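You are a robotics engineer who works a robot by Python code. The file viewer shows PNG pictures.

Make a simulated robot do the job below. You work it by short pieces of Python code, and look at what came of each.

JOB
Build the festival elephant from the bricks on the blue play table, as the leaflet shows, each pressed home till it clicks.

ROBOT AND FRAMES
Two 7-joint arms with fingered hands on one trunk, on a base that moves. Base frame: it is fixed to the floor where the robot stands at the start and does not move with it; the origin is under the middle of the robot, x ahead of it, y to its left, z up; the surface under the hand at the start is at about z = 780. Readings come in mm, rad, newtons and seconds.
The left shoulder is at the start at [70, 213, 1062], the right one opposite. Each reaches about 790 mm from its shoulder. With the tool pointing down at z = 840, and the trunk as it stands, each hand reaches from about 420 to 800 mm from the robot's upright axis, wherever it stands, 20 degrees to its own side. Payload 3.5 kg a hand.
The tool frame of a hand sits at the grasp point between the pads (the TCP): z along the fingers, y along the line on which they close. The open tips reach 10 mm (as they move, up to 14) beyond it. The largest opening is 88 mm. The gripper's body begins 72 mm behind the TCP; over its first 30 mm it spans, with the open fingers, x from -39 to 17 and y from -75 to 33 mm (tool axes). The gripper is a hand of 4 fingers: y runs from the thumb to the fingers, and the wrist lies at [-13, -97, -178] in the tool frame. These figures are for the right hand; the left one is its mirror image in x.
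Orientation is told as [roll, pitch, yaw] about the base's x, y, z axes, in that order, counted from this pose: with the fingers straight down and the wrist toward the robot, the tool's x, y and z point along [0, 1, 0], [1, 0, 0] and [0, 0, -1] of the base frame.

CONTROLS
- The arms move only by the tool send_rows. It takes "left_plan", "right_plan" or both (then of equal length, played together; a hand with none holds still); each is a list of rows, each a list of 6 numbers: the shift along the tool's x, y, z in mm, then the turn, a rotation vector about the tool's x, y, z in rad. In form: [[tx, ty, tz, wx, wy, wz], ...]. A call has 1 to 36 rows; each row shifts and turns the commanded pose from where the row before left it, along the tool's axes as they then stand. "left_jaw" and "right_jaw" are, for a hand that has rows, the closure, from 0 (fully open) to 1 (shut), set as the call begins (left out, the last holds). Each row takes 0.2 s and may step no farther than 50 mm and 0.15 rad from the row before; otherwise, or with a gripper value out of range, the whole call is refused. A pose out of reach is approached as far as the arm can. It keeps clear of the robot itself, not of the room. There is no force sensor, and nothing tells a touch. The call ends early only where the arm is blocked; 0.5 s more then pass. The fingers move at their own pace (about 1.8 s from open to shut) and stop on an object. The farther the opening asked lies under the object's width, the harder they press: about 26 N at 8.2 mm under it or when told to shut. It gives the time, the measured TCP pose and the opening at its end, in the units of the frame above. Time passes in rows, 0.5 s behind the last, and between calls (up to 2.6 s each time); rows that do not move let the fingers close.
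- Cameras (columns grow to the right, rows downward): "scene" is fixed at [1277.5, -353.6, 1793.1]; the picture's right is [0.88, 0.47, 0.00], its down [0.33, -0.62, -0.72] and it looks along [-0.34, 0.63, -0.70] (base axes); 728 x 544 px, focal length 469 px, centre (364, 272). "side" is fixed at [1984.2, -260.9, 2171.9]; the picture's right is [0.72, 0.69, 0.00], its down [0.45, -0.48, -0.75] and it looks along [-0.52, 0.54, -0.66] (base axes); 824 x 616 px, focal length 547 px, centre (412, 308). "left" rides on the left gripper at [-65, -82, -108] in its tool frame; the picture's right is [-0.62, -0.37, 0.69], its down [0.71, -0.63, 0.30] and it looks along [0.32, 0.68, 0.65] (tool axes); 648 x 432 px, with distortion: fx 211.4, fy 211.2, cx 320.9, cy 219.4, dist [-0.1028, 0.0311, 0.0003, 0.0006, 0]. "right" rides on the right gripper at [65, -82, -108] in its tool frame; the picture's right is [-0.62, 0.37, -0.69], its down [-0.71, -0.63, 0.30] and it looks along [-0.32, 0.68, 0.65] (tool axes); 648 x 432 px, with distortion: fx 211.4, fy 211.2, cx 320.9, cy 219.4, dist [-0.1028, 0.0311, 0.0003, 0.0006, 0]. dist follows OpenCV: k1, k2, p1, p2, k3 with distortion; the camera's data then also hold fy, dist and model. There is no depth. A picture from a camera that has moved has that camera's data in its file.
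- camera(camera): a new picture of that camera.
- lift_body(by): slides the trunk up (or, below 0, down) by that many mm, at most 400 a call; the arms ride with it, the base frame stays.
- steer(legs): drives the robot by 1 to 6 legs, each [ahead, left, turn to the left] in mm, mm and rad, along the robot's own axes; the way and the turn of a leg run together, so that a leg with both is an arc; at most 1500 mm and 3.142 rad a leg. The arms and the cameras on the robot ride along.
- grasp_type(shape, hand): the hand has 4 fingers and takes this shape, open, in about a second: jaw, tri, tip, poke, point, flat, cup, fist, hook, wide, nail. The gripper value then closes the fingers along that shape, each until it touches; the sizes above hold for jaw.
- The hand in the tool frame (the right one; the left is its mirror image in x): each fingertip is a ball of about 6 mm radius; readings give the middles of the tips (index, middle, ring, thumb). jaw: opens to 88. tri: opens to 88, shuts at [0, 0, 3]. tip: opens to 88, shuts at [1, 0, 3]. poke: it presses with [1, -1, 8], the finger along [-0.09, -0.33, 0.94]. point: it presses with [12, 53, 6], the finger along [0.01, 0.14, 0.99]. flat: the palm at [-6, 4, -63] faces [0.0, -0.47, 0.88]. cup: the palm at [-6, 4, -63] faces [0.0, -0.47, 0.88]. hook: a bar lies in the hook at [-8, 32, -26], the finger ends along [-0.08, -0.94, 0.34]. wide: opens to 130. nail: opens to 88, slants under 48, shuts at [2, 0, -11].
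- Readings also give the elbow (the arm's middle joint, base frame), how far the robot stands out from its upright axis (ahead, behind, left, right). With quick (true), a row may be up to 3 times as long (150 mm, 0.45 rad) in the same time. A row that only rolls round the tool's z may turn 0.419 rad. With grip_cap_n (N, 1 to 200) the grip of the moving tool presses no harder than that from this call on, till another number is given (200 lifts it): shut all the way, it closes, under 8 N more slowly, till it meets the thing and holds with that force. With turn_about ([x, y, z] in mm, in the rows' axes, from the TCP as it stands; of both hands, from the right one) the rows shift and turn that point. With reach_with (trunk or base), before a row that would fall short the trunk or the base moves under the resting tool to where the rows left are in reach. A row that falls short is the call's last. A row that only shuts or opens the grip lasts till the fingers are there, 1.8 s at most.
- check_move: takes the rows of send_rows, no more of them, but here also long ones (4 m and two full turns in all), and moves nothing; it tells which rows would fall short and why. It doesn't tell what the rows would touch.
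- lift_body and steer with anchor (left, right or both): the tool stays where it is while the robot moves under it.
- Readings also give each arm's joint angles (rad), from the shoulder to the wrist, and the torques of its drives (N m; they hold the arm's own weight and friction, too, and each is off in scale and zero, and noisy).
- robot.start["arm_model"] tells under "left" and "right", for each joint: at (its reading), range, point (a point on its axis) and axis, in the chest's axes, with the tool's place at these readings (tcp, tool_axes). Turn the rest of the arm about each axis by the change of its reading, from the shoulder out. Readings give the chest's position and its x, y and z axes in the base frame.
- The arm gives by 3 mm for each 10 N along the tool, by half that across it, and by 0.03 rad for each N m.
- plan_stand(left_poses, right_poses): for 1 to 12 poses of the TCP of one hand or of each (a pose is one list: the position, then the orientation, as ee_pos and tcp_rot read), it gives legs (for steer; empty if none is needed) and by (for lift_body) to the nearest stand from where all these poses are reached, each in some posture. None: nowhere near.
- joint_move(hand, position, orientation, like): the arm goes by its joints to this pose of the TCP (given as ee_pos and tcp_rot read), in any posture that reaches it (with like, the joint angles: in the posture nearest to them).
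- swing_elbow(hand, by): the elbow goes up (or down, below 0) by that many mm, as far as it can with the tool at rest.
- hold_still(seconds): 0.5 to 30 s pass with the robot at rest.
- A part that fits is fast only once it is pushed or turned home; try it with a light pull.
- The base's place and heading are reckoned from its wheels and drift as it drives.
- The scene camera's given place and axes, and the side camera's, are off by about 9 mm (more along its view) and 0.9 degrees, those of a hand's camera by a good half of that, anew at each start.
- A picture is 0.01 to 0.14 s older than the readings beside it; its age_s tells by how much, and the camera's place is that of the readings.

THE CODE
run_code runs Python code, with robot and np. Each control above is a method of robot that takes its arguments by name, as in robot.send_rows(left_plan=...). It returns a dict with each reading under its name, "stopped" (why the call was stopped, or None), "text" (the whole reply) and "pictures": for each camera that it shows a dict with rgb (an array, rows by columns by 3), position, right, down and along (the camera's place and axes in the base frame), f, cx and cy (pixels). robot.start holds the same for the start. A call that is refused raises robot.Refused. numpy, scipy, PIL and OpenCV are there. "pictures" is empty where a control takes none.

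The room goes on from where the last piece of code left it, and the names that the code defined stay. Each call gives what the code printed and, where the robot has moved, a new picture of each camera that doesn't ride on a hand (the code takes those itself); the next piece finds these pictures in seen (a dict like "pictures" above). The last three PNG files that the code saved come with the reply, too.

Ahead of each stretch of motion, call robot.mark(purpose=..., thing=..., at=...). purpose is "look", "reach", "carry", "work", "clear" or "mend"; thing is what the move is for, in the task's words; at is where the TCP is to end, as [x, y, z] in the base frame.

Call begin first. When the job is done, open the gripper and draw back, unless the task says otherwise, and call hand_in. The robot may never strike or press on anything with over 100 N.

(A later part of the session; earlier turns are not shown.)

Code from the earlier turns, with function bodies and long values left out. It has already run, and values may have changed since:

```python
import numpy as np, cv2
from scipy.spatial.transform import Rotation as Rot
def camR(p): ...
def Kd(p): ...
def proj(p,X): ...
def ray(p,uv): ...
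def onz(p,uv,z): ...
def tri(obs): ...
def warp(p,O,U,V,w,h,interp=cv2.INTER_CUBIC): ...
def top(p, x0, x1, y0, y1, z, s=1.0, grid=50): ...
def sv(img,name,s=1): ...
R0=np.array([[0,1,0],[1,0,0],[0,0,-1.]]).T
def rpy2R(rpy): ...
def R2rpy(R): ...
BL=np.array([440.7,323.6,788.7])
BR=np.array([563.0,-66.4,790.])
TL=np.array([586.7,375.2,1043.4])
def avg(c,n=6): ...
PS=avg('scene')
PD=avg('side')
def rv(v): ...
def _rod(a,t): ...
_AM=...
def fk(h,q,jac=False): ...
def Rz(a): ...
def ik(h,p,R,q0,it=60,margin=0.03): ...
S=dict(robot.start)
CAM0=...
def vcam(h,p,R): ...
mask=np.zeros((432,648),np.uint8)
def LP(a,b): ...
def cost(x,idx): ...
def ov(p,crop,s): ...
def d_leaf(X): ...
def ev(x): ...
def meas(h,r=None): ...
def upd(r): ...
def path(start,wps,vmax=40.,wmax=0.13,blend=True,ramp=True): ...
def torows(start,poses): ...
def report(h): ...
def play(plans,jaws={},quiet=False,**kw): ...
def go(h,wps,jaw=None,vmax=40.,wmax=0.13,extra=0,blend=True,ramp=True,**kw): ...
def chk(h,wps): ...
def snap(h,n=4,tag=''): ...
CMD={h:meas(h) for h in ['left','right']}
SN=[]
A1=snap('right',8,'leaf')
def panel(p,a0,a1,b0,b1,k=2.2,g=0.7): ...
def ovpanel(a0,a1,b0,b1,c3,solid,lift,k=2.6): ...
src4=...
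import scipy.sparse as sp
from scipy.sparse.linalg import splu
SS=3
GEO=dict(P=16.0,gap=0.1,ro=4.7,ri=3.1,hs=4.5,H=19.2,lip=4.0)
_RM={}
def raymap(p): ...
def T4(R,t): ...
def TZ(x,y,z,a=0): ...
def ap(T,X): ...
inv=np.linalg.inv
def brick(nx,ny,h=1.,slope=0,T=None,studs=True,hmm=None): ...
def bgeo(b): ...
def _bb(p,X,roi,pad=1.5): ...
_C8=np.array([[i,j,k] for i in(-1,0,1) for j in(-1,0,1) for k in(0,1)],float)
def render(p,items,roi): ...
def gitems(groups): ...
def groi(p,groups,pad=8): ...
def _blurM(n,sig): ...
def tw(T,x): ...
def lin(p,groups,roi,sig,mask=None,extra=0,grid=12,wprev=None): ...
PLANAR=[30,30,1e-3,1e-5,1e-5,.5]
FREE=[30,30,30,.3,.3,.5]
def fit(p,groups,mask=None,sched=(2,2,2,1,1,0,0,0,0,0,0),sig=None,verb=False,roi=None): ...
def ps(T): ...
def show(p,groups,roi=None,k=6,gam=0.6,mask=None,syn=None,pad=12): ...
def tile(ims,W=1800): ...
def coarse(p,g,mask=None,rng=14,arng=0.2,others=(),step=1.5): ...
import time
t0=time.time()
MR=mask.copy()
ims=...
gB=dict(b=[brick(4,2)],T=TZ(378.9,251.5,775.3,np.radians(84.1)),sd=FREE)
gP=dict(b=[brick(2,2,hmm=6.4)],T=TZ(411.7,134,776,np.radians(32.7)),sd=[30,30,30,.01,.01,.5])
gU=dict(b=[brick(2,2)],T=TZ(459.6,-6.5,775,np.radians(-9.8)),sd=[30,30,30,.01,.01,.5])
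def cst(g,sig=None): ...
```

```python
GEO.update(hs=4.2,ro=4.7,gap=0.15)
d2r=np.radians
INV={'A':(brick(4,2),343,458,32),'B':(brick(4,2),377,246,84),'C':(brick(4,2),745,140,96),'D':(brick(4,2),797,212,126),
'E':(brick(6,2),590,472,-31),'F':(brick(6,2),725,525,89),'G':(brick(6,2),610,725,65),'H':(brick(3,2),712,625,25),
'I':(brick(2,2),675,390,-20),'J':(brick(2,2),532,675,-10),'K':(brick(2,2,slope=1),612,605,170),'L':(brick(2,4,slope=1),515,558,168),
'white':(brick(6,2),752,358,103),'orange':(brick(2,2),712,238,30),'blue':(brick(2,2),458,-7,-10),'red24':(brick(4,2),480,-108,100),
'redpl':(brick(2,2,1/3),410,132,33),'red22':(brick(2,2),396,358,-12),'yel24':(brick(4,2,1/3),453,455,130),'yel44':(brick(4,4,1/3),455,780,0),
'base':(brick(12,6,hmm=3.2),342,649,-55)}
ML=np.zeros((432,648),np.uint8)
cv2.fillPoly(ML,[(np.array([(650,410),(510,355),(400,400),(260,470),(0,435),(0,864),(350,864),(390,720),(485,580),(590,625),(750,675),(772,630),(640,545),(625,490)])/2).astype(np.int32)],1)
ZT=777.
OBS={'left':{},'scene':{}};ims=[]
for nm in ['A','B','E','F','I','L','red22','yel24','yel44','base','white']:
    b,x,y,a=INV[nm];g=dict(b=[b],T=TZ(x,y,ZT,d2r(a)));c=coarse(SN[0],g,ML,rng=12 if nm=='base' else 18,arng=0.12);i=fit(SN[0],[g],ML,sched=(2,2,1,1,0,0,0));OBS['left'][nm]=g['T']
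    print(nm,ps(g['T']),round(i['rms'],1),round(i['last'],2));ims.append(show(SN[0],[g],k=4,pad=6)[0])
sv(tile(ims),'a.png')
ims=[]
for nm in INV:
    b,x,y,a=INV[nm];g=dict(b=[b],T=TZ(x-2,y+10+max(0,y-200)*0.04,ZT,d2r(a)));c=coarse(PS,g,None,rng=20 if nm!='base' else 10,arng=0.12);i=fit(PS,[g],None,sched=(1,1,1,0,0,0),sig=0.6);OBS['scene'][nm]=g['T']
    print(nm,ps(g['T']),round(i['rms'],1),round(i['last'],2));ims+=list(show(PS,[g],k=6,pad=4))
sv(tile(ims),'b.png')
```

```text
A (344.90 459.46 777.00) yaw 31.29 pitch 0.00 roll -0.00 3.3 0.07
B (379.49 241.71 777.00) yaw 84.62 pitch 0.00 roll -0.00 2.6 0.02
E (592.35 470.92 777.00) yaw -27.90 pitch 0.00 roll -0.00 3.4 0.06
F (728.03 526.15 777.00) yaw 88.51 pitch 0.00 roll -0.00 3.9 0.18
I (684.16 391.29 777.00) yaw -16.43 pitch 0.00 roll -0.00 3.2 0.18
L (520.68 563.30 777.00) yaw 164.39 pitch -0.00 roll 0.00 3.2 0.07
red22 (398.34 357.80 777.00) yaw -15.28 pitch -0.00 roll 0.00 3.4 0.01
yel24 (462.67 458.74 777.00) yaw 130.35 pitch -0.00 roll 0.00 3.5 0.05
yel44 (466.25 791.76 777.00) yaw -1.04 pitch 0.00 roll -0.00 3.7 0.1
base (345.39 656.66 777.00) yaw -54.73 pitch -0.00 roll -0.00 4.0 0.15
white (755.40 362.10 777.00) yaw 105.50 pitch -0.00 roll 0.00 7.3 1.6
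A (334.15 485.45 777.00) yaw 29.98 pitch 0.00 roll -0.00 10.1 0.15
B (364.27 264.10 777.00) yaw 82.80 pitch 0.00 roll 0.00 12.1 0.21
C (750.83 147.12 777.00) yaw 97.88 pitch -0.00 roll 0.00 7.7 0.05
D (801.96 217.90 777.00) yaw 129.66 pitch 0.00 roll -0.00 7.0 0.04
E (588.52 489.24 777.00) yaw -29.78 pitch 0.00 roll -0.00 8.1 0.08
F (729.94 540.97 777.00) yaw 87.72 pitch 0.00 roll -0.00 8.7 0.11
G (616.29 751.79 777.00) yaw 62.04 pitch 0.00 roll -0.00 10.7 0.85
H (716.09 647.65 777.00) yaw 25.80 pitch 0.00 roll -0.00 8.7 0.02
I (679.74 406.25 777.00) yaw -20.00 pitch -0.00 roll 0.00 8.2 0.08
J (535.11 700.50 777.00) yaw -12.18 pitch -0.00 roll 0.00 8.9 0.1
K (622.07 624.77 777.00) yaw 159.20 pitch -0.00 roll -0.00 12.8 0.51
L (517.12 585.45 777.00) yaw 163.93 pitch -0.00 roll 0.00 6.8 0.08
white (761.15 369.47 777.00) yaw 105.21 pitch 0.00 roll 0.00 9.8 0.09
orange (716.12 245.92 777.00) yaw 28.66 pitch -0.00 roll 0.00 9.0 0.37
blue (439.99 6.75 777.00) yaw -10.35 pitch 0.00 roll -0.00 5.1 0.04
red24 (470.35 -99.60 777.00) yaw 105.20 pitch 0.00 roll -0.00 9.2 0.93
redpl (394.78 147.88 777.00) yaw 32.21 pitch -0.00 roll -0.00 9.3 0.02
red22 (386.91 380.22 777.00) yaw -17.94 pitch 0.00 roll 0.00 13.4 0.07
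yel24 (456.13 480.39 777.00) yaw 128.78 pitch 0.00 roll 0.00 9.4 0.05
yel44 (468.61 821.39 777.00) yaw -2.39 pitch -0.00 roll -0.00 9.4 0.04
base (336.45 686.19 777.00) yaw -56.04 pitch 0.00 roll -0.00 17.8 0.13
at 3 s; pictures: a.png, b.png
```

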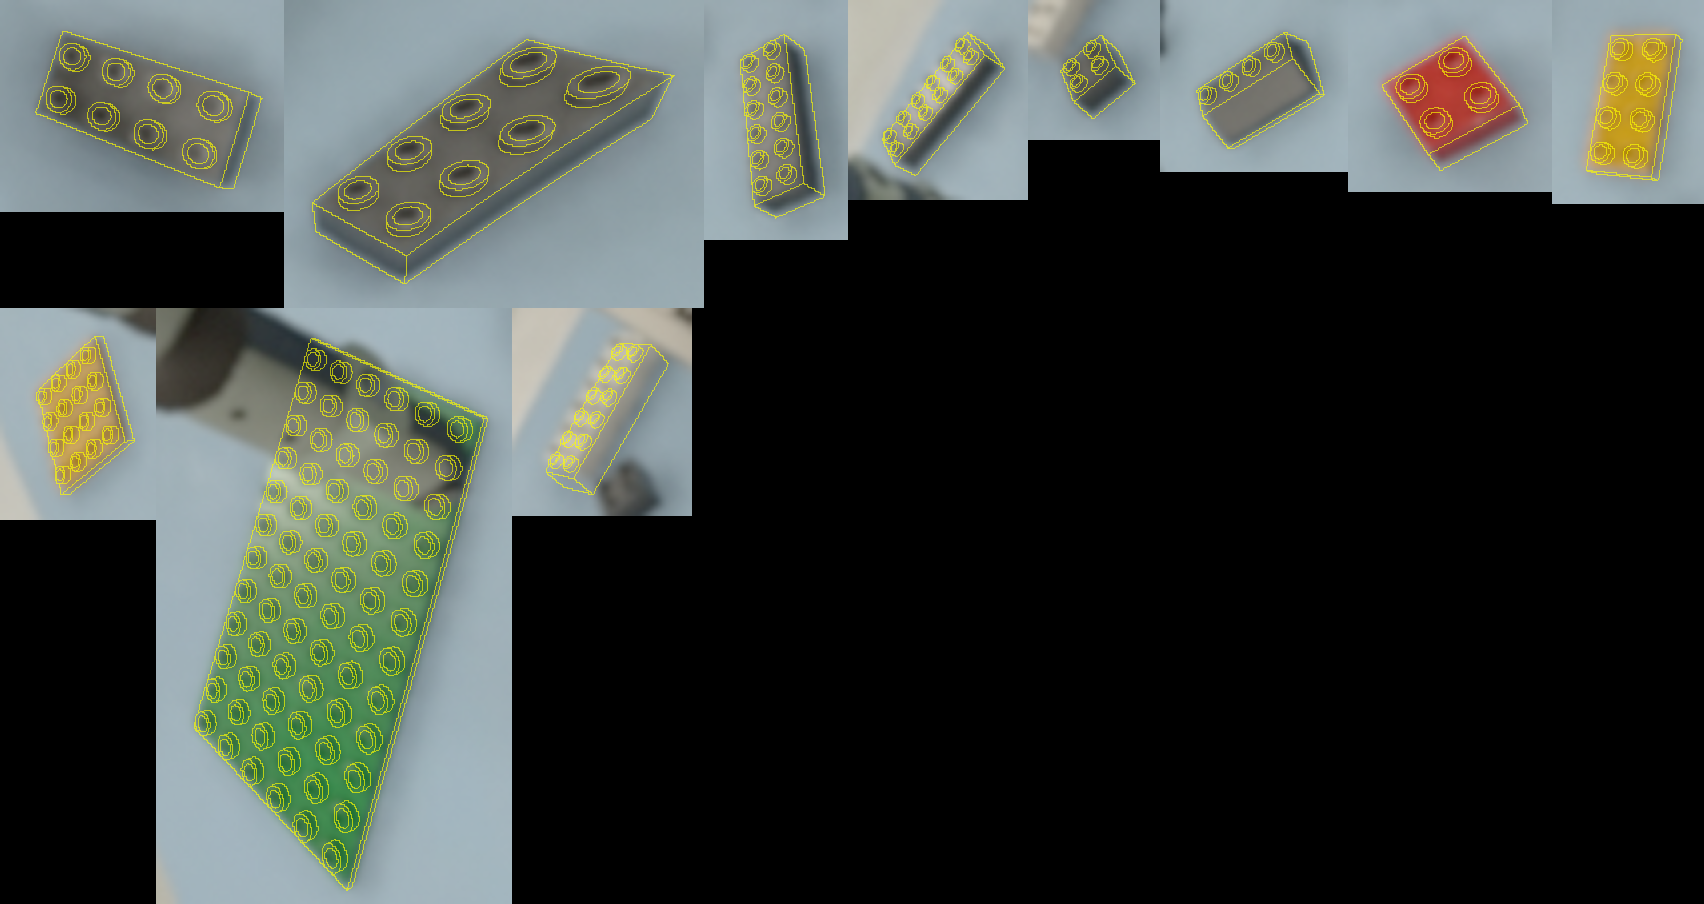

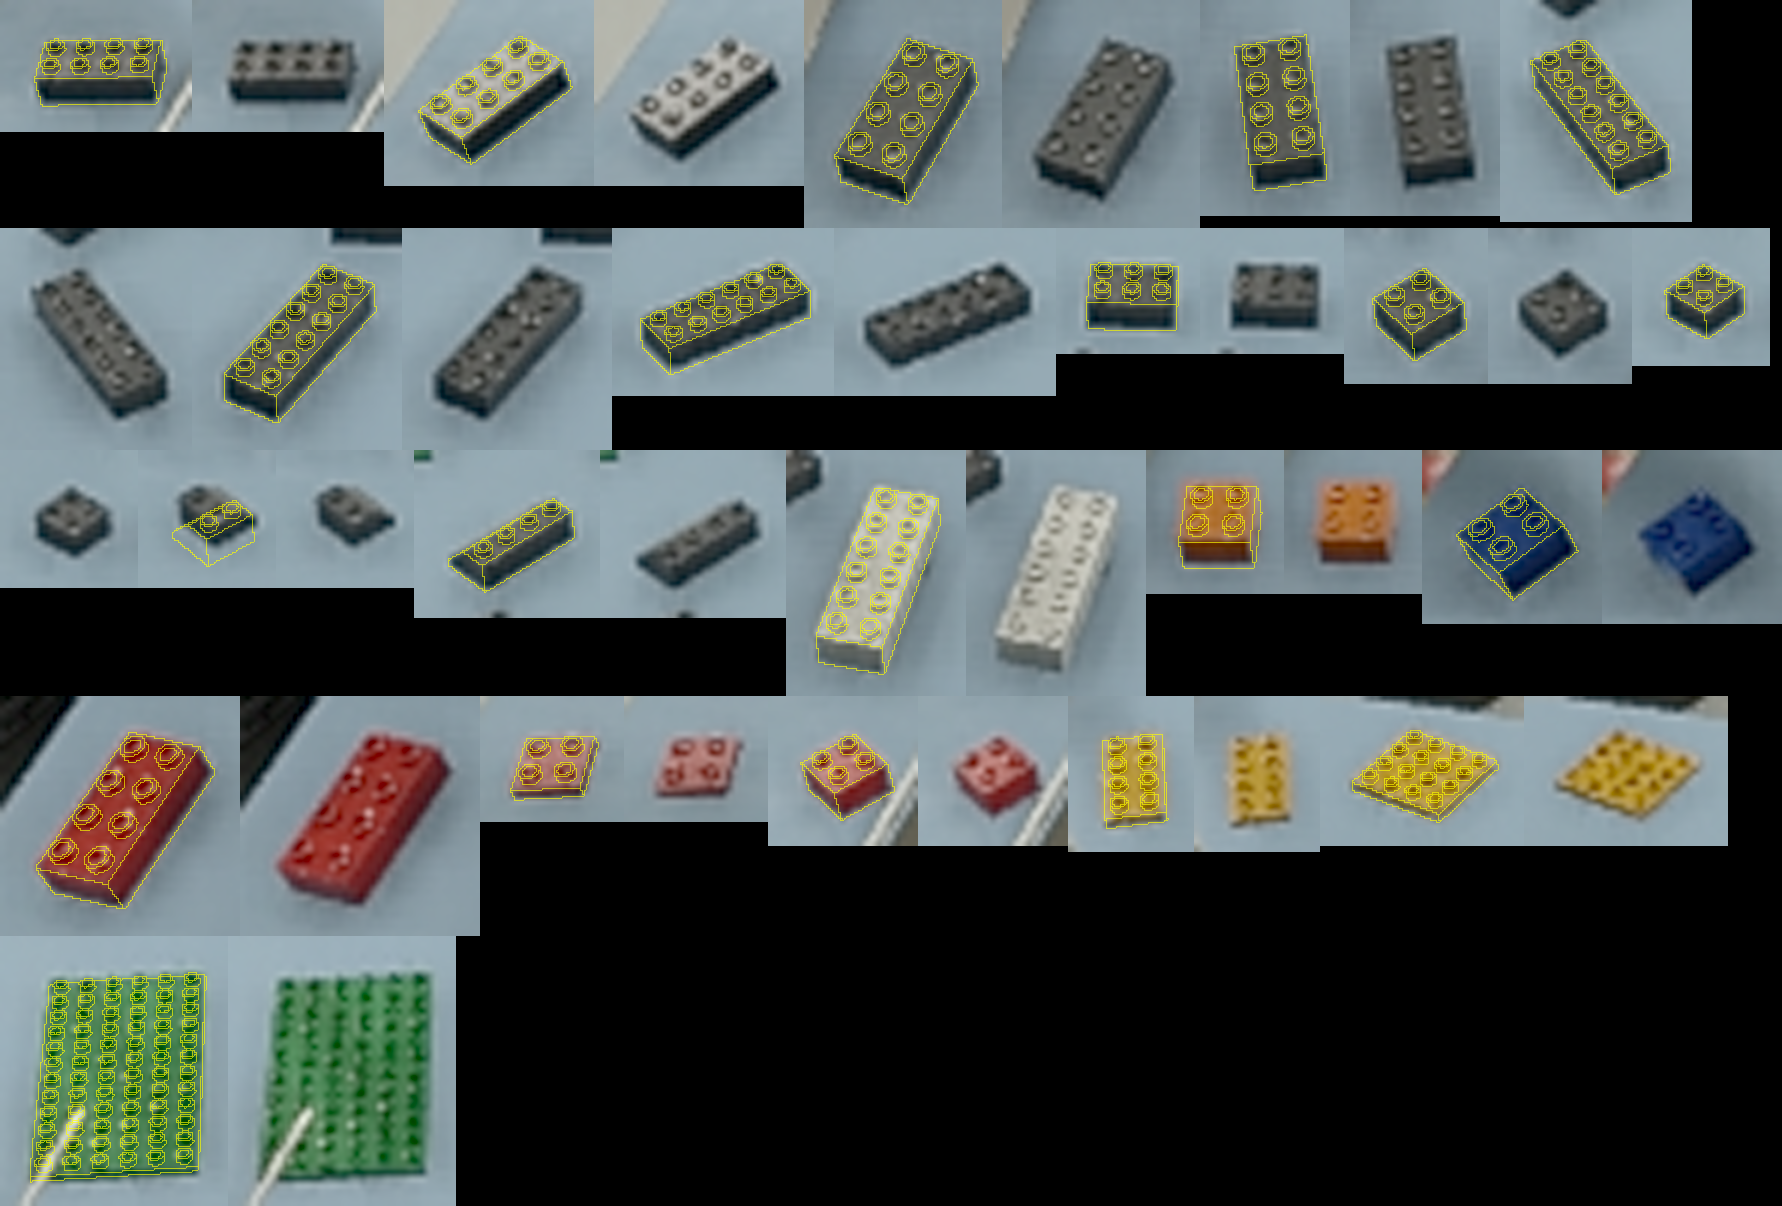

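```python
g=dict(b=[INV['K'][0]],T=TZ(620,628,ZT,d2r(-20)));coarse(PS,g,None,rng=12,arng=0.2);i=fit(PS,[g],None,sched=(1,1,1,0,0,0),sig=0.6);print(ps(g['T']),i['rms']);OBS['scene']['K']=g['T']
ref={k:v[:2,3] for k,v in OBS['left'].items() if k!='white'};ref.update(B=np.array([378.5,246]),redpl=np.array([411,133]),blue=np.array([459,-6]))
Xs=np.array([np.r_[OBS['scene'][k][:2,3],1] for k in ref]);Af=np.linalg.lstsq(Xs,np.array(list(ref.values())),rcond=None)[0]
print((Xs@Af-np.array(list(ref.values()))).round(1))
yaw=lambda T:np.arctan2(T[1,0],T[0,0])
MAP={}
for k,T in OBS['scene'].items():
    xy=np.r_[T[:2,3],1]@Af;MAP[k]=TZ(*xy,ZT,yaw(T)+d2r(1.3))
    if k in OBS['left'] and k!='white': MAP[k]=TZ(*xy,ZT,yaw(OBS['left'][k]))
TC=np.c_[onz(PS,[(30+65/3,160+915/3),(30+655/3,160+60/3),(30+1088/3,160+116/3),(30+812/3,160+1095/3)],ZT)[:,:2],np.ones(4)]@Af;print(TC)
tv=(TC[1]-TC[0]);tv/=np.linalg.norm(tv);tu=np.array([tv[1],-tv[0]]);TH=np.arctan2(tu[1],tu[0]);print(TH)
uv_=lambda xy:np.array([(xy[:2]-TC[0])@tu,(xy[:2]-TC[0])@tv])
xy_=lambda u,v:TC[0]+tu*u+tv*v
for k,T in MAP.items(): print(k,T[:2,3].round(),round(np.degrees(yaw(T))),'uv',uv_(T[:2,3]).round(),round(np.degrees(yaw(T)-TH)))
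print([uv_(x).round() for x in [TC[1],TC[2],BL,BR,TL,np.zeros(2)]])
sv(np.hstack([(255*(PS['rgb'][330:544,20:330]/255)**.6).astype(np.uint8),(255*(PD['rgb'][230:444,40:400]/255)**.6).astype(np.uint8)]),'a.png',2.6)
```

```text
(619.03 636.45 777.00) yaw -29.19 pitch -0.00 roll -0.00 15.513799214175634
[[ 0.1  0.7]
 [ 0.7 -1.4]
 [-0.2 -0.1]
 [ 0.4 -0.9]
 [-1.4  0.9]
 [-0.1 -0.4]
 [ 0.3  0.9]
 [ 1.  -0.2]
 [ 1.8  0.5]
 [-2.7 -0.2]
 [ 0.5 -1.1]
 [-0.4  1.1]]
[[ 494.39256858 -292.95950965]
 [ 157.49330821  765.04799836]
 [ 685.91103825  929.77540872]
 [1021.63587843 -125.79675811]]
0.3082763539826859
A [345. 460.] 31 uv [ 86. 763.] 14
B [379. 245.] 85 uv [ 53. 547.] 67
C [758. 141.] 99 uv [383. 334.] 82
D [806. 211.] 131 uv [450. 386.] 113
E [592. 471.] -28 uv [325. 698.] -46
F [728. 525.] 89 uv [471. 709.] 71
G [613. 728.] 63 uv [423. 937.] 46
H [713. 629.] 27 uv [488. 812.] 9
I [683. 392.] -16 uv [387. 596.] -34
J [535. 676.] -11 uv [333. 911.] -29
K [618. 616.] -28 uv [394. 828.] -46
L [521. 563.] 164 uv [285. 808.] 147
white [763. 359.] 107 uv [453. 539.] 89
orange [722. 237.] 30 uv [377. 436.] 12
blue [459.  -5.] -9 uv [ 53. 285.] -27
red24 [ 491. -108.] 107 uv [ 52. 177.] 89
redpl [412. 132.] 34 uv [ 50. 430.] 16
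red22 [399. 359.] -15 uv [106. 650.] -33
yel24 [464. 459.] 130 uv [199. 725.] 113
yel44 [468. 792.] -1 uv [ 304. 1042.] -19
base [343. 656.] -55 uv [143. 951.] -72
[array([  -0., 1110.]), array([ 553., 1107.]), array([136., 604.]), array([134., 195.]), array([291., 609.]), array([-382.,  429.])]
at 3 s; pictures: a.png
```

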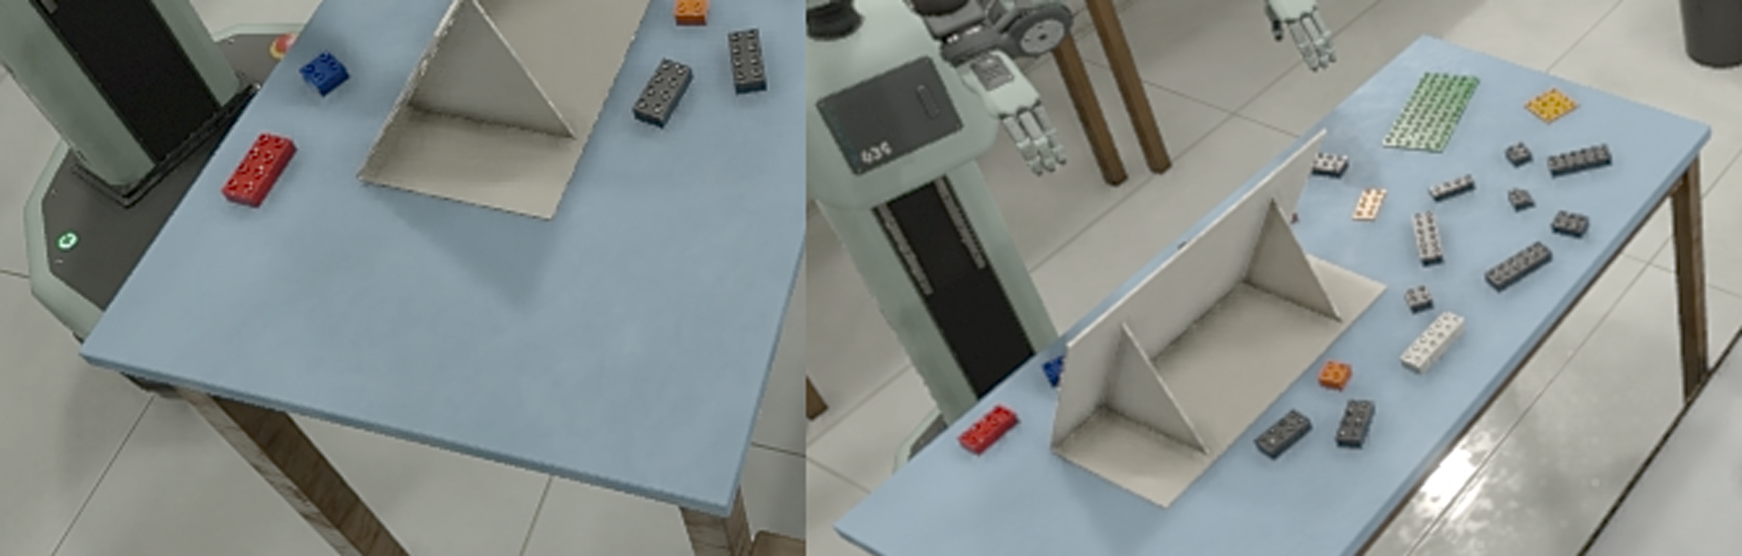

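```python
src5='''
def _rodb(a,t):
    K=np.array([[0,-a[2],a[1]],[a[2],0,-a[0]],[-a[1],a[0],0]]);return np.eye(3)+np.sin(t)[:,None,None]*K+(1-np.cos(t))[:,None,None]*(K@K)
def fkb(h,Q):
    m=_AM[h];n=len(Q);R=np.tile(np.eye(3),(n,1,1));t=np.zeros((n,3));pts=[];axs=[]
    for i in range(7):
        pts.append(R@m['pt'][i]+t);axs.append(R@m['ax'][i]);Ri=_rodb(m['ax'][i],Q[:,i]-m['at'][i]);Rn=R@Ri;t=pts[-1]-Rn@m['pt'][i];R=Rn
    return R@m['tcp']+t,R@m['R'],np.stack(pts,1),np.stack(axs,1)
def ikb(h,Pt,Rt,Q,it=40,margin=0.08):
    m=_AM[h];Q=Q.copy();W=np.array([1,1,1,300,300,300.]);lo=m['rng'][:,0]+margin;hi=m['rng'][:,1]-margin
    for k in range(it+1):
        p,R,pts,axs=fkb(h,Q);e=np.c_[Pt-p,Rot.from_matrix(Rt@R.transpose(0,2,1)).as_rotvec()]*W
        if k==it:break
        J=np.concatenate([np.cross(axs,p[:,None]-pts),axs],2).transpose(0,2,1)*W[:,None];act=np.ones(Q.shape)
        for _ in range(2):
            Ja=J*act[:,None];dq=(Ja.transpose(0,2,1)@np.linalg.solve(Ja@Ja.transpose(0,2,1)+150*np.eye(6),e[...,None]))[...,0]
            act=act*~(((Q<=lo+1e-6)&(dq<0))|((Q>=hi-1e-6)&(dq>0)))
        Q=np.clip(Q+dq*np.minimum(1,0.35/(np.abs(dq).max(1)+1e-9))[:,None],lo,hi)
    return Q,np.linalg.norm(e,axis=1),p,R,pts
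HP=np.array([[5,30,0,10],[-23,30,0,10],[0,-30,0,10],[5,45,-28,12],[-23,45,-28,12],[0,-40,-30,12],[-10,10,-65,32],[-10,-30,-90,36],[-12,-60,-130,42],[65,-82,-108,20],[45,-95,-135,18]],float)
def body(h,p,R,pts):
    hp=HP*([-1,1,1,1] if h=='left' else 1)
    X=[p[:,None]+hp[:,:3]@R.transpose(0,2,1)];r=list(hp[:,3])
    for a,b,ra,rb,n in[(1,3,55,52,5),(3,4,50,36,6),(4,5,36,40,3)]:
        t=np.linspace(0,1,n);X.append(pts[:,a,None]*(1-t)[:,None]+pts[:,b,None]*t[:,None]);r+=list(ra+(rb-ra)*t)
    return np.concatenate(X,1),np.array(r)
def dbox(X,lo,hi): return np.linalg.norm(np.maximum(0,np.maximum(np.array(lo)-X,X-np.array(hi))),axis=-1)
def d_stand(X):
    # X in table frame u,v,z
    d=X-np.array([135,0,786.]);e=np.array([156,0,257.])/300.6;n=np.array([257,0,-156.])/300.6
    Y=np.stack([d@e,d[...,1],d@n],-1);D=dbox(Y,[0,193,-1],[301,610,5])
    for v in(280,522):
        t=np.clip((X[...,2]-780)/200,0,1);um=312-60*t
        D=np.minimum(D,np.sqrt((X[...,1]-v)**2+np.maximum(0,X[...,0]-um)**2*0.9+np.maximum(0,135+120*t-X[...,0])**2+np.maximum(0,X[...,2]-980)**2))
    return D
def d_self(X,r):
    d=np.minimum(dbox(X,[-120,-135,-170],[140,135,90]),dbox(X,[-60,-70,90],[170,70,400]))-r
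    d[:,len(HP):len(HP)+2]=999;return d.min(1)
SEED={'right':np.array([[2.6,0.1,1.3,1.7,1.1,-.3,.3],[2.0,.5,1.1,1.6,.6,.3,.3],[1.3,.8,1.1,1.6,0,.6,0],[.7,.4,.4,1.5,0,.5,0]])}
SEED['left']=SEED['right']*[1,1,-1,1,-1,1,-1]
def study(h,st,tg):
    """st: n x 4 (u,v,heading,chest z); tg: n x 4 (u,v,z,yaw). gives best clearance"""
    n=len(st);ns=len(SEED[h]);st=np.repeat(st,ns,0);tg=np.repeat(tg,ns,0);Q=np.tile(SEED[h],(n,1))
    Rb=_rodb([0,0,1],st[:,2]);o=st[:,[0,1,3]]
    Pt=np.einsum('nji,nj->ni',Rb,tg[:,:3]-o);Rt=_rodb([0,0,1],tg[:,3]-st[:,2])@R0
    Q,e,p,R,pts=ikb(h,Pt,Rt,Q,30);X,r=body(h,p,R,pts);ds=d_self(X,r)
    Xw=X@Rb.transpose(0,2,1)+o[:,None];cl=(d_stand(Xw)-r).min(1)
    cl=np.where((e<1)&(ds>5)&(Q[:,3]>0.35),cl,-999)
    return cl.reshape(n,ns),Q.reshape(n,ns,7)
'''
open('/workdir/r.py','w').write(src5);exec(src5)
UV={k:np.r_[uv_(T[:2,3]),yaw(T)-TH] for k,T in MAP.items()}
wrap=lambda a:(a+np.pi)%(2*np.pi)-np.pi
t0=time.time()
stands=np.array([[u,v,d2r(hd),z] for u in(-150,-230) for v in (400,550,700,850) for hd in(0,-30,-60) for z in(1060,1170,1270)])
for nm in['C','D','orange','white','I']:
    for h in['left','right']:
        for k in range(4):
            a=wrap(UV[nm][2]+k*np.pi/2)
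            if abs(a)>2.4: continue
            cl,Q=study(h,stands,np.tile([*UV[nm][:2],795,a],(len(stands),1)))
            b=cl.max(1);o=np.argsort(-b)[:4]
            if b.max()>5: print(nm,h,'k',k,'yaw',round(np.degrees(a)),'n>20:',(b>20).sum(),[(int(stands[i,0]),int(stands[i,1]),round(np.degrees(stands[i,2])),int(stands[i,3]),int(b[i])) for i in o])
print(time.time()-t0)
```

```text
C left k 2 yaw -98 n>20: 16 [(-150, 400, -60, 1270, 56), (-150, 400, -60, 1170, 56), (-150, 550, -60, 1270, 56), (-150, 550, -60, 1170, 56)]
D left k 0 yaw 113 n>20: 5 [(-150, 400, -60, 1270, 76), (-150, 400, -60, 1170, 75), (-150, 400, -60, 1060, 54), (-150, 550, -60, 1170, 37)]
D left k 2 yaw -67 n>20: 20 [(-150, 400, -60, 1270, 83), (-150, 550, -60, 1270, 77), (-150, 400, -60, 1170, 76), (-150, 550, -60, 1170, 69)]
D left k 3 yaw 23 n>20: 0 [(-150, 400, -60, 1270, 10), (-150, 400, -60, 1170, 8), (-230, 400, -60, 1270, 0), (-230, 400, -60, 1170, -2)]
orange left k 1 yaw 102 n>20: 2 [(-150, 400, -60, 1270, 39), (-150, 400, -60, 1170, 34), (-150, 550, -60, 1270, 14), (-150, 400, -60, 1060, 13)]
orange left k 3 yaw -78 n>20: 0 [(-150, 850, -60, 1270, 8), (-150, 550, -30, 1270, 8), (-230, 400, -60, 1170, 8), (-230, 400, -30, 1270, 8)]
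white left k 0 yaw 89 n>20: 12 [(-150, 400, -60, 1270, 78), (-150, 400, -60, 1170, 74), (-150, 550, -60, 1270, 58), (-150, 550, -60, 1170, 55)]
white left k 2 yaw -91 n>20: 28 [(-150, 850, -60, 1270, 105), (-150, 550, -60, 1270, 102), (-150, 700, -60, 1270, 100), (-230, 850, -60, 1060, 98)]
white left k 3 yaw -1 n>20: 5 [(-150, 400, -60, 1270, 37), (-150, 400, -60, 1170, 36), (-150, 550, -60, 1270, 25), (-150, 550, -60, 1170, 24)]
white right k 2 yaw -91 n>20: 1 [(-150, 850, 0, 1170, 25), (-150, 850, 0, 1060, 19), (-150, 400, 0, 1060, -999), (-150, 400, 0, 1170, -999)]
I left k 0 yaw -34 n>20: 46 [(-230, 550, -60, 1170, 29), (-230, 850, -30, 1170, 29), (-150, 550, -60, 1170, 29), (-150, 400, -30, 1170, 29)]
I left k 1 yaw 56 n>20: 0 [(-150, 400, -60, 1270, 6), (-150, 400, -60, 1170, 5), (-150, 400, -60, 1060, -5), (-230, 400, -60, 1270, -11)]
I left k 3 yaw -124 n>20: 36 [(-230, 700, -60, 1060, 56), (-230, 700, -60, 1170, 56), (-150, 700, -30, 1060, 56), (-230, 700, -60, 1270, 56)]
I right k 0 yaw -34 n>20: 0 [(-150, 700, 0, 1270, 6), (-150, 700, 0, 1060, 5), (-150, 700, 0, 1170, 5), (-230, 700, 0, 1060, 4)]
I right k 3 yaw -124 n>20: 2 [(-150, 850, 0, 1170, 52), (-150, 850, 0, 1060, 52), (-150, 400, 0, 1060, -999), (-150, 400, 0, 1170, -999)]
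3.705044746398926
at 3 s; pictures: none, as the robot has not moved
```

```python
stands=np.array([[u,v,d2r(hd),z] for u in(-140,-180,-220,-270) for v in (650,720,790,860,930) for hd in(15,0,-15,-30,-45) for z in(1060,1160,1260) if np.hypot(u-45,v-1065)>325])
print(len(stands))
FE={}
for nm in UV:
    if nm=='base':continue
    for h in['left','right']:
        for k in range(4):
            a=wrap(UV[nm][2]+k*np.pi/2)
            cl,Q=study(h,stands,np.tile([*UV[nm][:2],795,a],(len(stands),1)));FE[nm,h,k]=cl.max(1)
bi=np.array([np.cos(UV['base'][2]),np.sin(UV['base'][2])])
for h in['left','right']:
    for k in range(4):
        a=wrap(UV['base'][2]+k*np.pi/2)
        FE['pl',h,k]=np.min([study(h,stands,np.tile([*(UV['base'][:2]+bi*di),z,a],(len(stands),1)))[0].max(1) for di,z in[(-64,800),(70,800),(-32,980),(64,930)]],0)
def summ(ix):
    out=[]
    for nm in ['pl']+list(UV)[:-1]:
        s_=''.join(h[0]+''.join(str(k) for k in range(4) if FE[nm,h,k][ix].max()>18) for h in['left','right'] if any(FE[nm,h,k][ix].max()>18 for k in range(4)))
        if s_: out.append(nm+':'+s_)
    return out
rows=[]
for i in range(0,len(stands),3):
    o=summ(slice(i,i+3));rows.append((len(o),i,o))
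for n,i,o in sorted(rows,key=lambda x:-x[0]):
    if o and o[0].startswith('pl') and n>=14: print(n,stands[i,:2],round(np.degrees(stands[i,2])),' '.join(o))
```

```text
2 E:l03 F:l3 G:l013 H:l03 I:l03 J:l0123 K:l0123 L:l0123r3 blue:r0123 red24:r0123 redpl:r0123 red22:r1 yel24:l123r3 yel44:l0123
17 [-140.  720.] 0 pl:l03 A:l023r012 B:l2r0123 E:l03r0 F:l3r3 G:l013 H:l03r0 I:l0 J:l0123r1 K:l013r1 L:l0123r03 blue:r0123 red24:r0123 redpl:r0123 red22:r13 yel24:l12r13 yel44:l0123
17 [-140.  790.] 0 pl:l23r2 A:l023r012 B:l2r0123 E:l03r0 F:l3r3 G:l013r0 H:l03r0 I:l0 J:l0123r1 K:l013r1 L:l12r023 blue:r0123 red24:r0123 redpl:r0123 red22:r13 yel24:l12r13 yel44:l0123r1
17 [-180.  650.] 15 pl:l03 A:l023r012 B:l23r012 E:l0r0 F:l3r3 G:l03 H:l0r0 I:l0 J:l012r1 K:l01r1 L:l123r03 blue:r0123 red24:r0123 redpl:r0123 red22:r13 yel24:l123r13 yel44:l012
17 [-180.  650.] 0 pl:l023 A:l0123r01 B:l23r0123 E:l03 F:l3 G:l03 H:l0 I:l0 J:l0123 K:l012r1 L:l0123r3 blue:r0123 red24:r0123 redpl:l3r0123 red22:r1 yel24:l123r3 yel44:l0123
17 [-180.  720.] 15 pl:l03r2 A:l023r012 B:l2r0123 E:l0r03 F:r3 G:l03r0 H:l0r0 I:r3 J:l013r1 K:l01r1 L:l12r023 blue:r0123 red24:r0123 redpl:r0123 red22:r13 yel24:l12r123 yel44:l0123r1
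17 [-180.  720.] 0 pl:l03 A:l023r012 B:l2r0123 E:l03r0 F:l3r3 G:l03 H:l0 I:l0 J:l0123r1 K:l01r1 L:l123r03 blue:r0123 red24:r0123 redpl:r0123 red22:r13 yel24:l123r3 yel44:l0123
17 [-180.  720.] -15 pl:l03 A:l123r01 B:l2r0123 E:l03 F:l3 G:l0123 H:l03 I:l03 J:l0123 K:l0123 L:l0123r3 blue:r0123 red24:r0123 redpl:l3r0123 red22:r1 yel24:l123r3 yel44:l0123
17 [-180.  790.] 15 pl:l03r2 A:l3r0123 B:r0123 E:l0r03 F:r3 G:l03r0 H:r0 I:r3 J:l03r012 K:l0r012 L:l12r023 blue:r0123 red24:r0123 redpl:r0123 red22:r13 yel24:l2r123 yel44:l013r1
17 [-180.  790.] -15 pl:l3 A:l123r012 B:l2r0123 E:l03 F:l3 G:l0123 H:l03 I:l0 J:l0123 K:l0123r1 L:l0123r3 blue:r0123 red24:r0123 redpl:r0123 red22:r13 yel24:l123r3 yel44:l0123
17 [-220.  650.] 0 pl:l023 A:l0123r01 B:l23r0123 E:l03 F:l3 G:l03 H:l0 I:l0 J:l0123 K:l01 L:l0123r3 blue:r0123 red24:r0123 redpl:l3r0123 red22:r1 yel24:l123r3 yel44:l0123
17 [-220.  650.] -15 pl:l023 A:l0123r1 B:l123r013 E:l03 F:l3 G:l03 H:l0 I:l0 J:l0123 K:l012 L:l0123 blue:r0123 red24:r0123 redpl:l23r0123 red22:l1r1 yel24:l123r3 yel44:l0123
17 [-220.  720.] 15 pl:l03r2 A:l023r012 B:l2r0123 E:l0r03 F:r3 G:r0 H:r0 I:r3 J:l01r1 K:l01r1 L:l12r023 blue:r0123 red24:r0123 redpl:r0123 red22:r13 yel24:l2r123 yel44:l01
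17 [-220.  720.] 0 pl:l023 A:l23r012 B:l2r0123 E:l0r0 F:l3 G:l03 H:l0 I:l0 J:l0123r1 K:l01r1 L:l123r3 blue:r0123 red24:r0123 redpl:r0123 red22:r13 yel24:l123r3 yel44:l0123
17 [-220.  720.] -15 pl:l023 A:l123r01 B:l23r0123 E:l023 F:l3 G:l03 H:l0 I:l0 J:l0123 K:l012 L:l0123r3 blue:r0123 red24:r0123 redpl:l3r0123 red22:r1 yel24:l123r3 yel44:l0123
17 [-220.  720.] -30 pl:l0 A:l123r1 B:l12r013 E:l03 F:l3 G:l0123 H:l013 I:l03 J:l0123 K:l0123 L:l0123 blue:l3r0123 red24:r0123 redpl:l23r0123 red22:l1r1 yel24:l123r3 yel44:l0123
17 [-220.  790.] -15 pl:l023 A:l123r01 B:l2r0123 E:l03r0 F:l3 G:l03 H:l0 I:l0 J:l0123 K:l01 L:l0123r3 blue:r0123 red24:r0123 redpl:r0123 red22:r1 yel24:l123r3 yel44:l0123
17 [-220.  790.] -30 pl:l3 A:l123r01 B:l12r0123 E:l03 F:l03 G:l0123 H:l03 I:l0 J:l0123 K:l0123 L:l0123 blue:r0123 red24:r123 redpl:l23r0123 red22:r1 yel24:l123r3 yel44:l0123
17 [-220.  860.] -30 pl:l23 A:l123r01 B:l2r0123 E:l03 F:l3 G:l0123 H:l03 I:l0 J:l0123 K:l0123 L:l0123r3 blue:r0123 red24:r23 redpl:l3r0123 red22:r1 yel24:l123r3 yel44:l0123
17 [-220.  860.] -45 pl:l3 A:l0123r01 B:l123r03 E:l03 F:l023 G:l0123 H:l013 I:l03 J:l0123 K:l0123 L:l0123 blue:r013 red24:r23 redpl:l23r013 red22:l1r1 yel24:l123r3 yel44:l0123
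17 [-270.  650.] -15 pl:l023 A:l0123r1 B:l123r013 E:l03 F:l3 G:l03 H:l0 I:l0 J:l0123 K:l01 L:l0123 blue:r0123 red24:r0123 redpl:l23r0123 red22:l1r1 yel24:l123r3 yel44:l0123
17 [-270.  650.] -30 pl:l023 A:l0123 B:l0123r03 E:l03 F:l3 G:l03 H:l0 I:l0 J:l0123 K:l012 L:l0123 blue:l3r0123 red24:r0123 redpl:l23r013 red22:l1r1 yel24:l123 yel44:l0123
17 [-270.  720.] -15 pl:l023 A:l0123r01 B:l23r0123 E:l0 F:l3 G:l03 H:l0 I:l0 J:l0123 K:l01 L:l0123 blue:r0123 red24:r0123 redpl:l3r0123 red22:r1 yel24:l123r3 yel44:l0123
17 [-270.  720.] -30 pl:l023 A:l0123r1 B:l123r013 E:l03 F:l3 G:l03 H:l0 I:l0 J:l0123 K:l012 L:l0123 blue:l3r0123 red24:r0123 redpl:l23r0123 red22:l1r1 yel24:l123r3 yel44:l0123
17 [-270.  720.] -45 pl:l03 A:l0123 B:l0123r03 E:l03 F:l3 G:l013 H:l013 I:l03 J:l0123 K:l0123 L:l0123 blue:l03r01 red24:r23 redpl:l23r013 red22:l1r1 yel24:l123 yel44:l0123
17 [-270.  790.] -15 pl:l023 A:l0123r01 B:l2r0123 E:l0r0 F:l3 G:l03 H:l0 I:l0 J:l013 K:l01 L:l0123r3 blue:r0123 red24:r123 redpl:r0123 red22:r1 yel24:l123r3 yel44:l0123
17 [-270.  790.] -30 pl:l023 A:l0123r01 B:l123r013 E:l03 F:l3 G:l03 H:l0 I:l0 J:l0123 K:l01 L:l0123 blue:r0123 red24:r23 redpl:l23r0123 red22:r1 yel24:l123r3 yel44:l0123
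17 [-270.  790.] -45 pl:l03 A:l0123r0 B:l123r03 E:l03 F:l03 G:l013 H:l03 I:l0 J:l0123 K:l0123 L:l0123 blue:l3r013 red24:r23 redpl:l23r013 red22:l1r1 yel24:l123 yel44:l0123
17 [-270.  860.] -30 pl:l023 A:l0123r01 B:l2r0123 E:l0 F:l3 G:l03 H:l0 I:l0 J:l0123 K:l01 L:l0123 blue:r013 red24:r23 redpl:l3r0123 red22:r1 yel24:l123r3 yel44:l0123
16 [-180.  790.] 0 pl:l023r2 A:l023r012 B:l2r0123 E:l03r0 F:l3r3 G:l03r0 H:l0r0 J:l0123r1 K:l01r1 L:l12r023 blue:r0123 red24:r0123 redpl:r0123 red22:r13 yel24:l12r123 yel44:l0123
16 [-220.  860.] 0 pl:l03r12 A:l23r0123 B:r0123 E:l0r03 F:r3 G:l3r0 H:r0 J:l03r01 K:l01r1 L:l12r023 blue:r0123 red24:r123 redpl:r0123 red22:r13 yel24:l2r123 yel44:l0123r1
16 [-220.  860.] -15 pl:l23r2 A:l23r012 B:l2r0123 E:l0r0 F:l3 G:l03 H:l0 J:l0123r1 K:l01r1 L:l123r23 blue:r0123 red24:r23 redpl:r0123 red22:r13 yel24:l12r3 yel44:l0123
16 [-270.  790.] 15 pl:l0r12 A:l3r0123 B:r0123 E:r03 F:r3 G:r0 H:r0 J:l0r01 K:r1 L:l2r023 blue:r0123 red24:r0123 redpl:r0123 red22:r13 yel24:l2r123 yel44:l01r1
16 [-270.  860.] 15 pl:l0r12 A:l3r0123 B:r0123 E:r03 F:r3 G:r0 H:r0 J:l0r01 K:r01 L:l2r0123 blue:r0123 red24:r123 redpl:r0123 red22:r13 yel24:l2r123 yel44:l0r01
16 [-270.  860.] -45 pl:l23 A:l0123r01 B:l123r03 E:l03 F:l3 G:l0123 H:l03 I:l0 J:l0123 K:l0123 L:l0123 blue:r0 redpl:l23r013 red22:l1r1 yel24:l123r3 yel44:l0123
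16 [-270.  930.] 15 pl:r123 A:l3r0123 B:r0123 E:r03 F:r3 G:r0 H:r0 J:l0r013 K:r01 L:r0123 blue:r0123 red24:r2 redpl:r0123 red22:r13 yel24:r123 yel44:l0r01
16 [-270.  930.] -45 pl:l23 A:l0123r01 B:l123r03 E:l03 F:l3 G:l023 H:l0 I:l0 J:l0123 K:l013 L:l0123 blue:r0 redpl:l3r03 red22:r1 yel24:l123r3 yel44:l0123
15 [-220.  650.] 15 pl:l03 A:l023r012 B:l23r0123 E:l0r0 F:r3 G:l0 J:l01r1 K:l01r1 L:l123r3 blue:r0123 red24:r0123 redpl:r0123 red22:r13 yel24:l123r13 yel44:l01
15 [-220.  790.] 0 pl:l03r2 A:l23r012 B:l2r0123 E:l0r0 F:r3 G:l03 J:l013r1 K:l01r01 L:l12r023 blue:r0123 red24:r0123 redpl:r0123 red22:r13 yel24:l12r123 yel44:l0123
15 [-270.  650.] 0 pl:l0123 A:l0123r01 B:l23r0123 E:l0 G:l0 I:l0 J:l01 K:l01 L:l0123r3 blue:r0123 red24:r0123 redpl:l3r0123 red22:r1 yel24:l123r3 yel44:l01
15 [-270.  930.] -30 pl:l23 A:l23r01 B:l2r0123 E:l0 G:l03 H:l0 J:l0123 K:l01 L:l0123r3 blue:r03 red24:r2 redpl:r0123 red22:r1 yel24:l123r3 yel44:l0123
14 [-270.  720.] 15 pl:l03r2 A:l023r012 B:r0123 E:l0r0 F:r3 J:l0r01 K:r1 L:l2r023 blue:r0123 red24:r0123 redpl:r0123 red22:r13 yel24:l2r123 yel44:l01
14 [-270.  720.] 0 pl:l03 A:l023r01 B:l2r0123 E:l0 G:l0 J:l01 K:l01 L:l123r3 blue:r0123 red24:r0123 redpl:r0123 red22:r13 yel24:l123r3 yel44:l01
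14 [-270.  790.] 0 pl:l03r2 A:l23r012 B:l2r0123 E:l0r0 G:l03 J:l01r1 K:l0r1 L:l12r23 blue:r0123 red24:r0123 redpl:r0123 red22:r13 yel24:l12r23 yel44:l013
14 [-270.  860.] 0 pl:l03r12 A:l23r0123 B:r0123 E:l0r0 G:l3 J:l0r01 K:l0r1 L:l2r23 blue:r0123 red24:r23 redpl:r0123 red22:r13 yel24:l2r123 yel44:l013
14 [-270.  860.] -15 pl:l023 A:l23r01 B:l2r0123 E:l0r0 G:l03 J:l013 K:l0 L:l123r23 blue:r0123 red24:r23 redpl:r0123 red22:r13 yel24:l123r3 yel44:l0123
14 [-270.  930.] 0 pl:l03r12 A:l3r0123 B:r0123 E:r0 G:l3 J:l0r01 K:r1 L:l2r023 blue:r013 red24:r23 redpl:r0123 red22:r13 yel24:l2r123 yel44:l013r1
14 [-270.  930.] -15 pl:l03r12 A:l23r0123 B:r0123 E:l0r0 G:l03 J:l013r1 K:l0 L:l12r23 blue:r03 red24:r23 redpl:r0123 red22:r13 yel24:l12r23 yel44:l0123
at 3 s; pictures: none, as the robot has not moved
```

```python
def tool(xy,z,yw,xoff=0.,yoff=0.):
    R=Rz(yw)@R0;return np.r_[xy[0],xy[1],z]-R@[xoff,yoff,0],R
hB=tool(MAP['B'][:2,3],845,yaw(MAP['B'])-np.pi/2,-2)
hA=tool(MAP['A'][:2,3],845,yaw(MAP['A'])-np.pi/2,2)
wR=[(np.array([410.,160,885]),rpy2R([0.25,0,-0.12])),hB];wL=[hA]
pr=path(CMD['right'],wR,35);pl=path(CMD['left'],wL,30)
def toT(X): 
    X=np.asarray(X);return np.concatenate([((X[...,:2]-TC[0])@np.c_[tu,tv]),X[...,2:]],-1)
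def chestT(): return T4(np.array(S['chest axes']).T,S['chest position'])
def sim(h,poses,q=None,C=None):
    q=np.array(S[h+'_joint angles']) if q is None else q;C=chestT() if C is None else C;Ci=inv(C);out=[]
    for p,R in poses:
        q,e=ik(h,ap(Ci,p),Ci[:3,:3]@R,q);pp,RR,pts,_=fkb(h,q[None]);X,r=body(h,pp,RR,pts);Xw=ap(C,X[0])
        out.append(dict(q=q,e=e,X=Xw,r=r,leaf=(d_stand(toT(Xw))-r).min(),self=d_self(X,r)[0]))
    return out
sr=sim('right',pr);sl=sim('left',pl)
print([round(o['leaf']) for o in sr],[round(o['leaf']) for o in sl],sr[-1]['q'].round(2),sl[-1]['q'].round(2),sr[-1]['e'],sl[-1]['e'],sr[-1]['self'],sl[-1]['self'])
a,b=sr[-1],sl[-1];print((np.linalg.norm(a['X'][:,None]-b['X'][None],axis=2)-a['r'][:,None]-b['r'][None]).min())
n=max(len(pr),len(pl));pl2=pl+[pl[-1]]*(n-len(pl));pr2=pr+[pr[-1]]*(n-len(pr))
print(robot.check_move(left_plan=torows(CMD['left'],pl2),right_plan=torows(CMD['right'],pr2))['text'])
```

```text
[57, 64, 70, 76, 81, 77, 72, 65, 63] [173, 165, 158, 151, 144, 139, 133, 125, 119, 117] [ 1.82 -0.37  1.48  1.49  1.44  0.35  0.35] [ 2.39  0.6  -1.04  1.67 -1.25 -0.61 -1.43] 88.76123656404721 0.12337551557417306 3.9221174564791212 116.48162744399554
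129.78797572591407
right hand would fall short: row 6, 7, 8, 9 (row 6: the arm would meet the robot's body; short by 10.0 mm and 0.035 rad; no clear posture reaches the last pose from here; it does with the base 0.0 mm ahead and 100.0 to the left and the trunk moved by 150.0; it does with the tool turned by [0.401, 0.332, 0.0] rad about the base axes; with reach_with the robot looks for a place from which the rows are in reach)
left fingertips at the last pose, as now bent (base frame): [[363.0, 415.0, 843.0], [375.0, 422.0, 842.0], [387.0, 429.0, 845.0], [316.0, 503.0, 844.0]]
right fingertips at the last pose, as now bent (base frame): [[427.0, 245.0, 845.0], [427.0, 231.0, 844.0], [426.0, 217.0, 847.0], [328.0, 249.0, 846.0]]
at 3 s; pictures: scene, side
```

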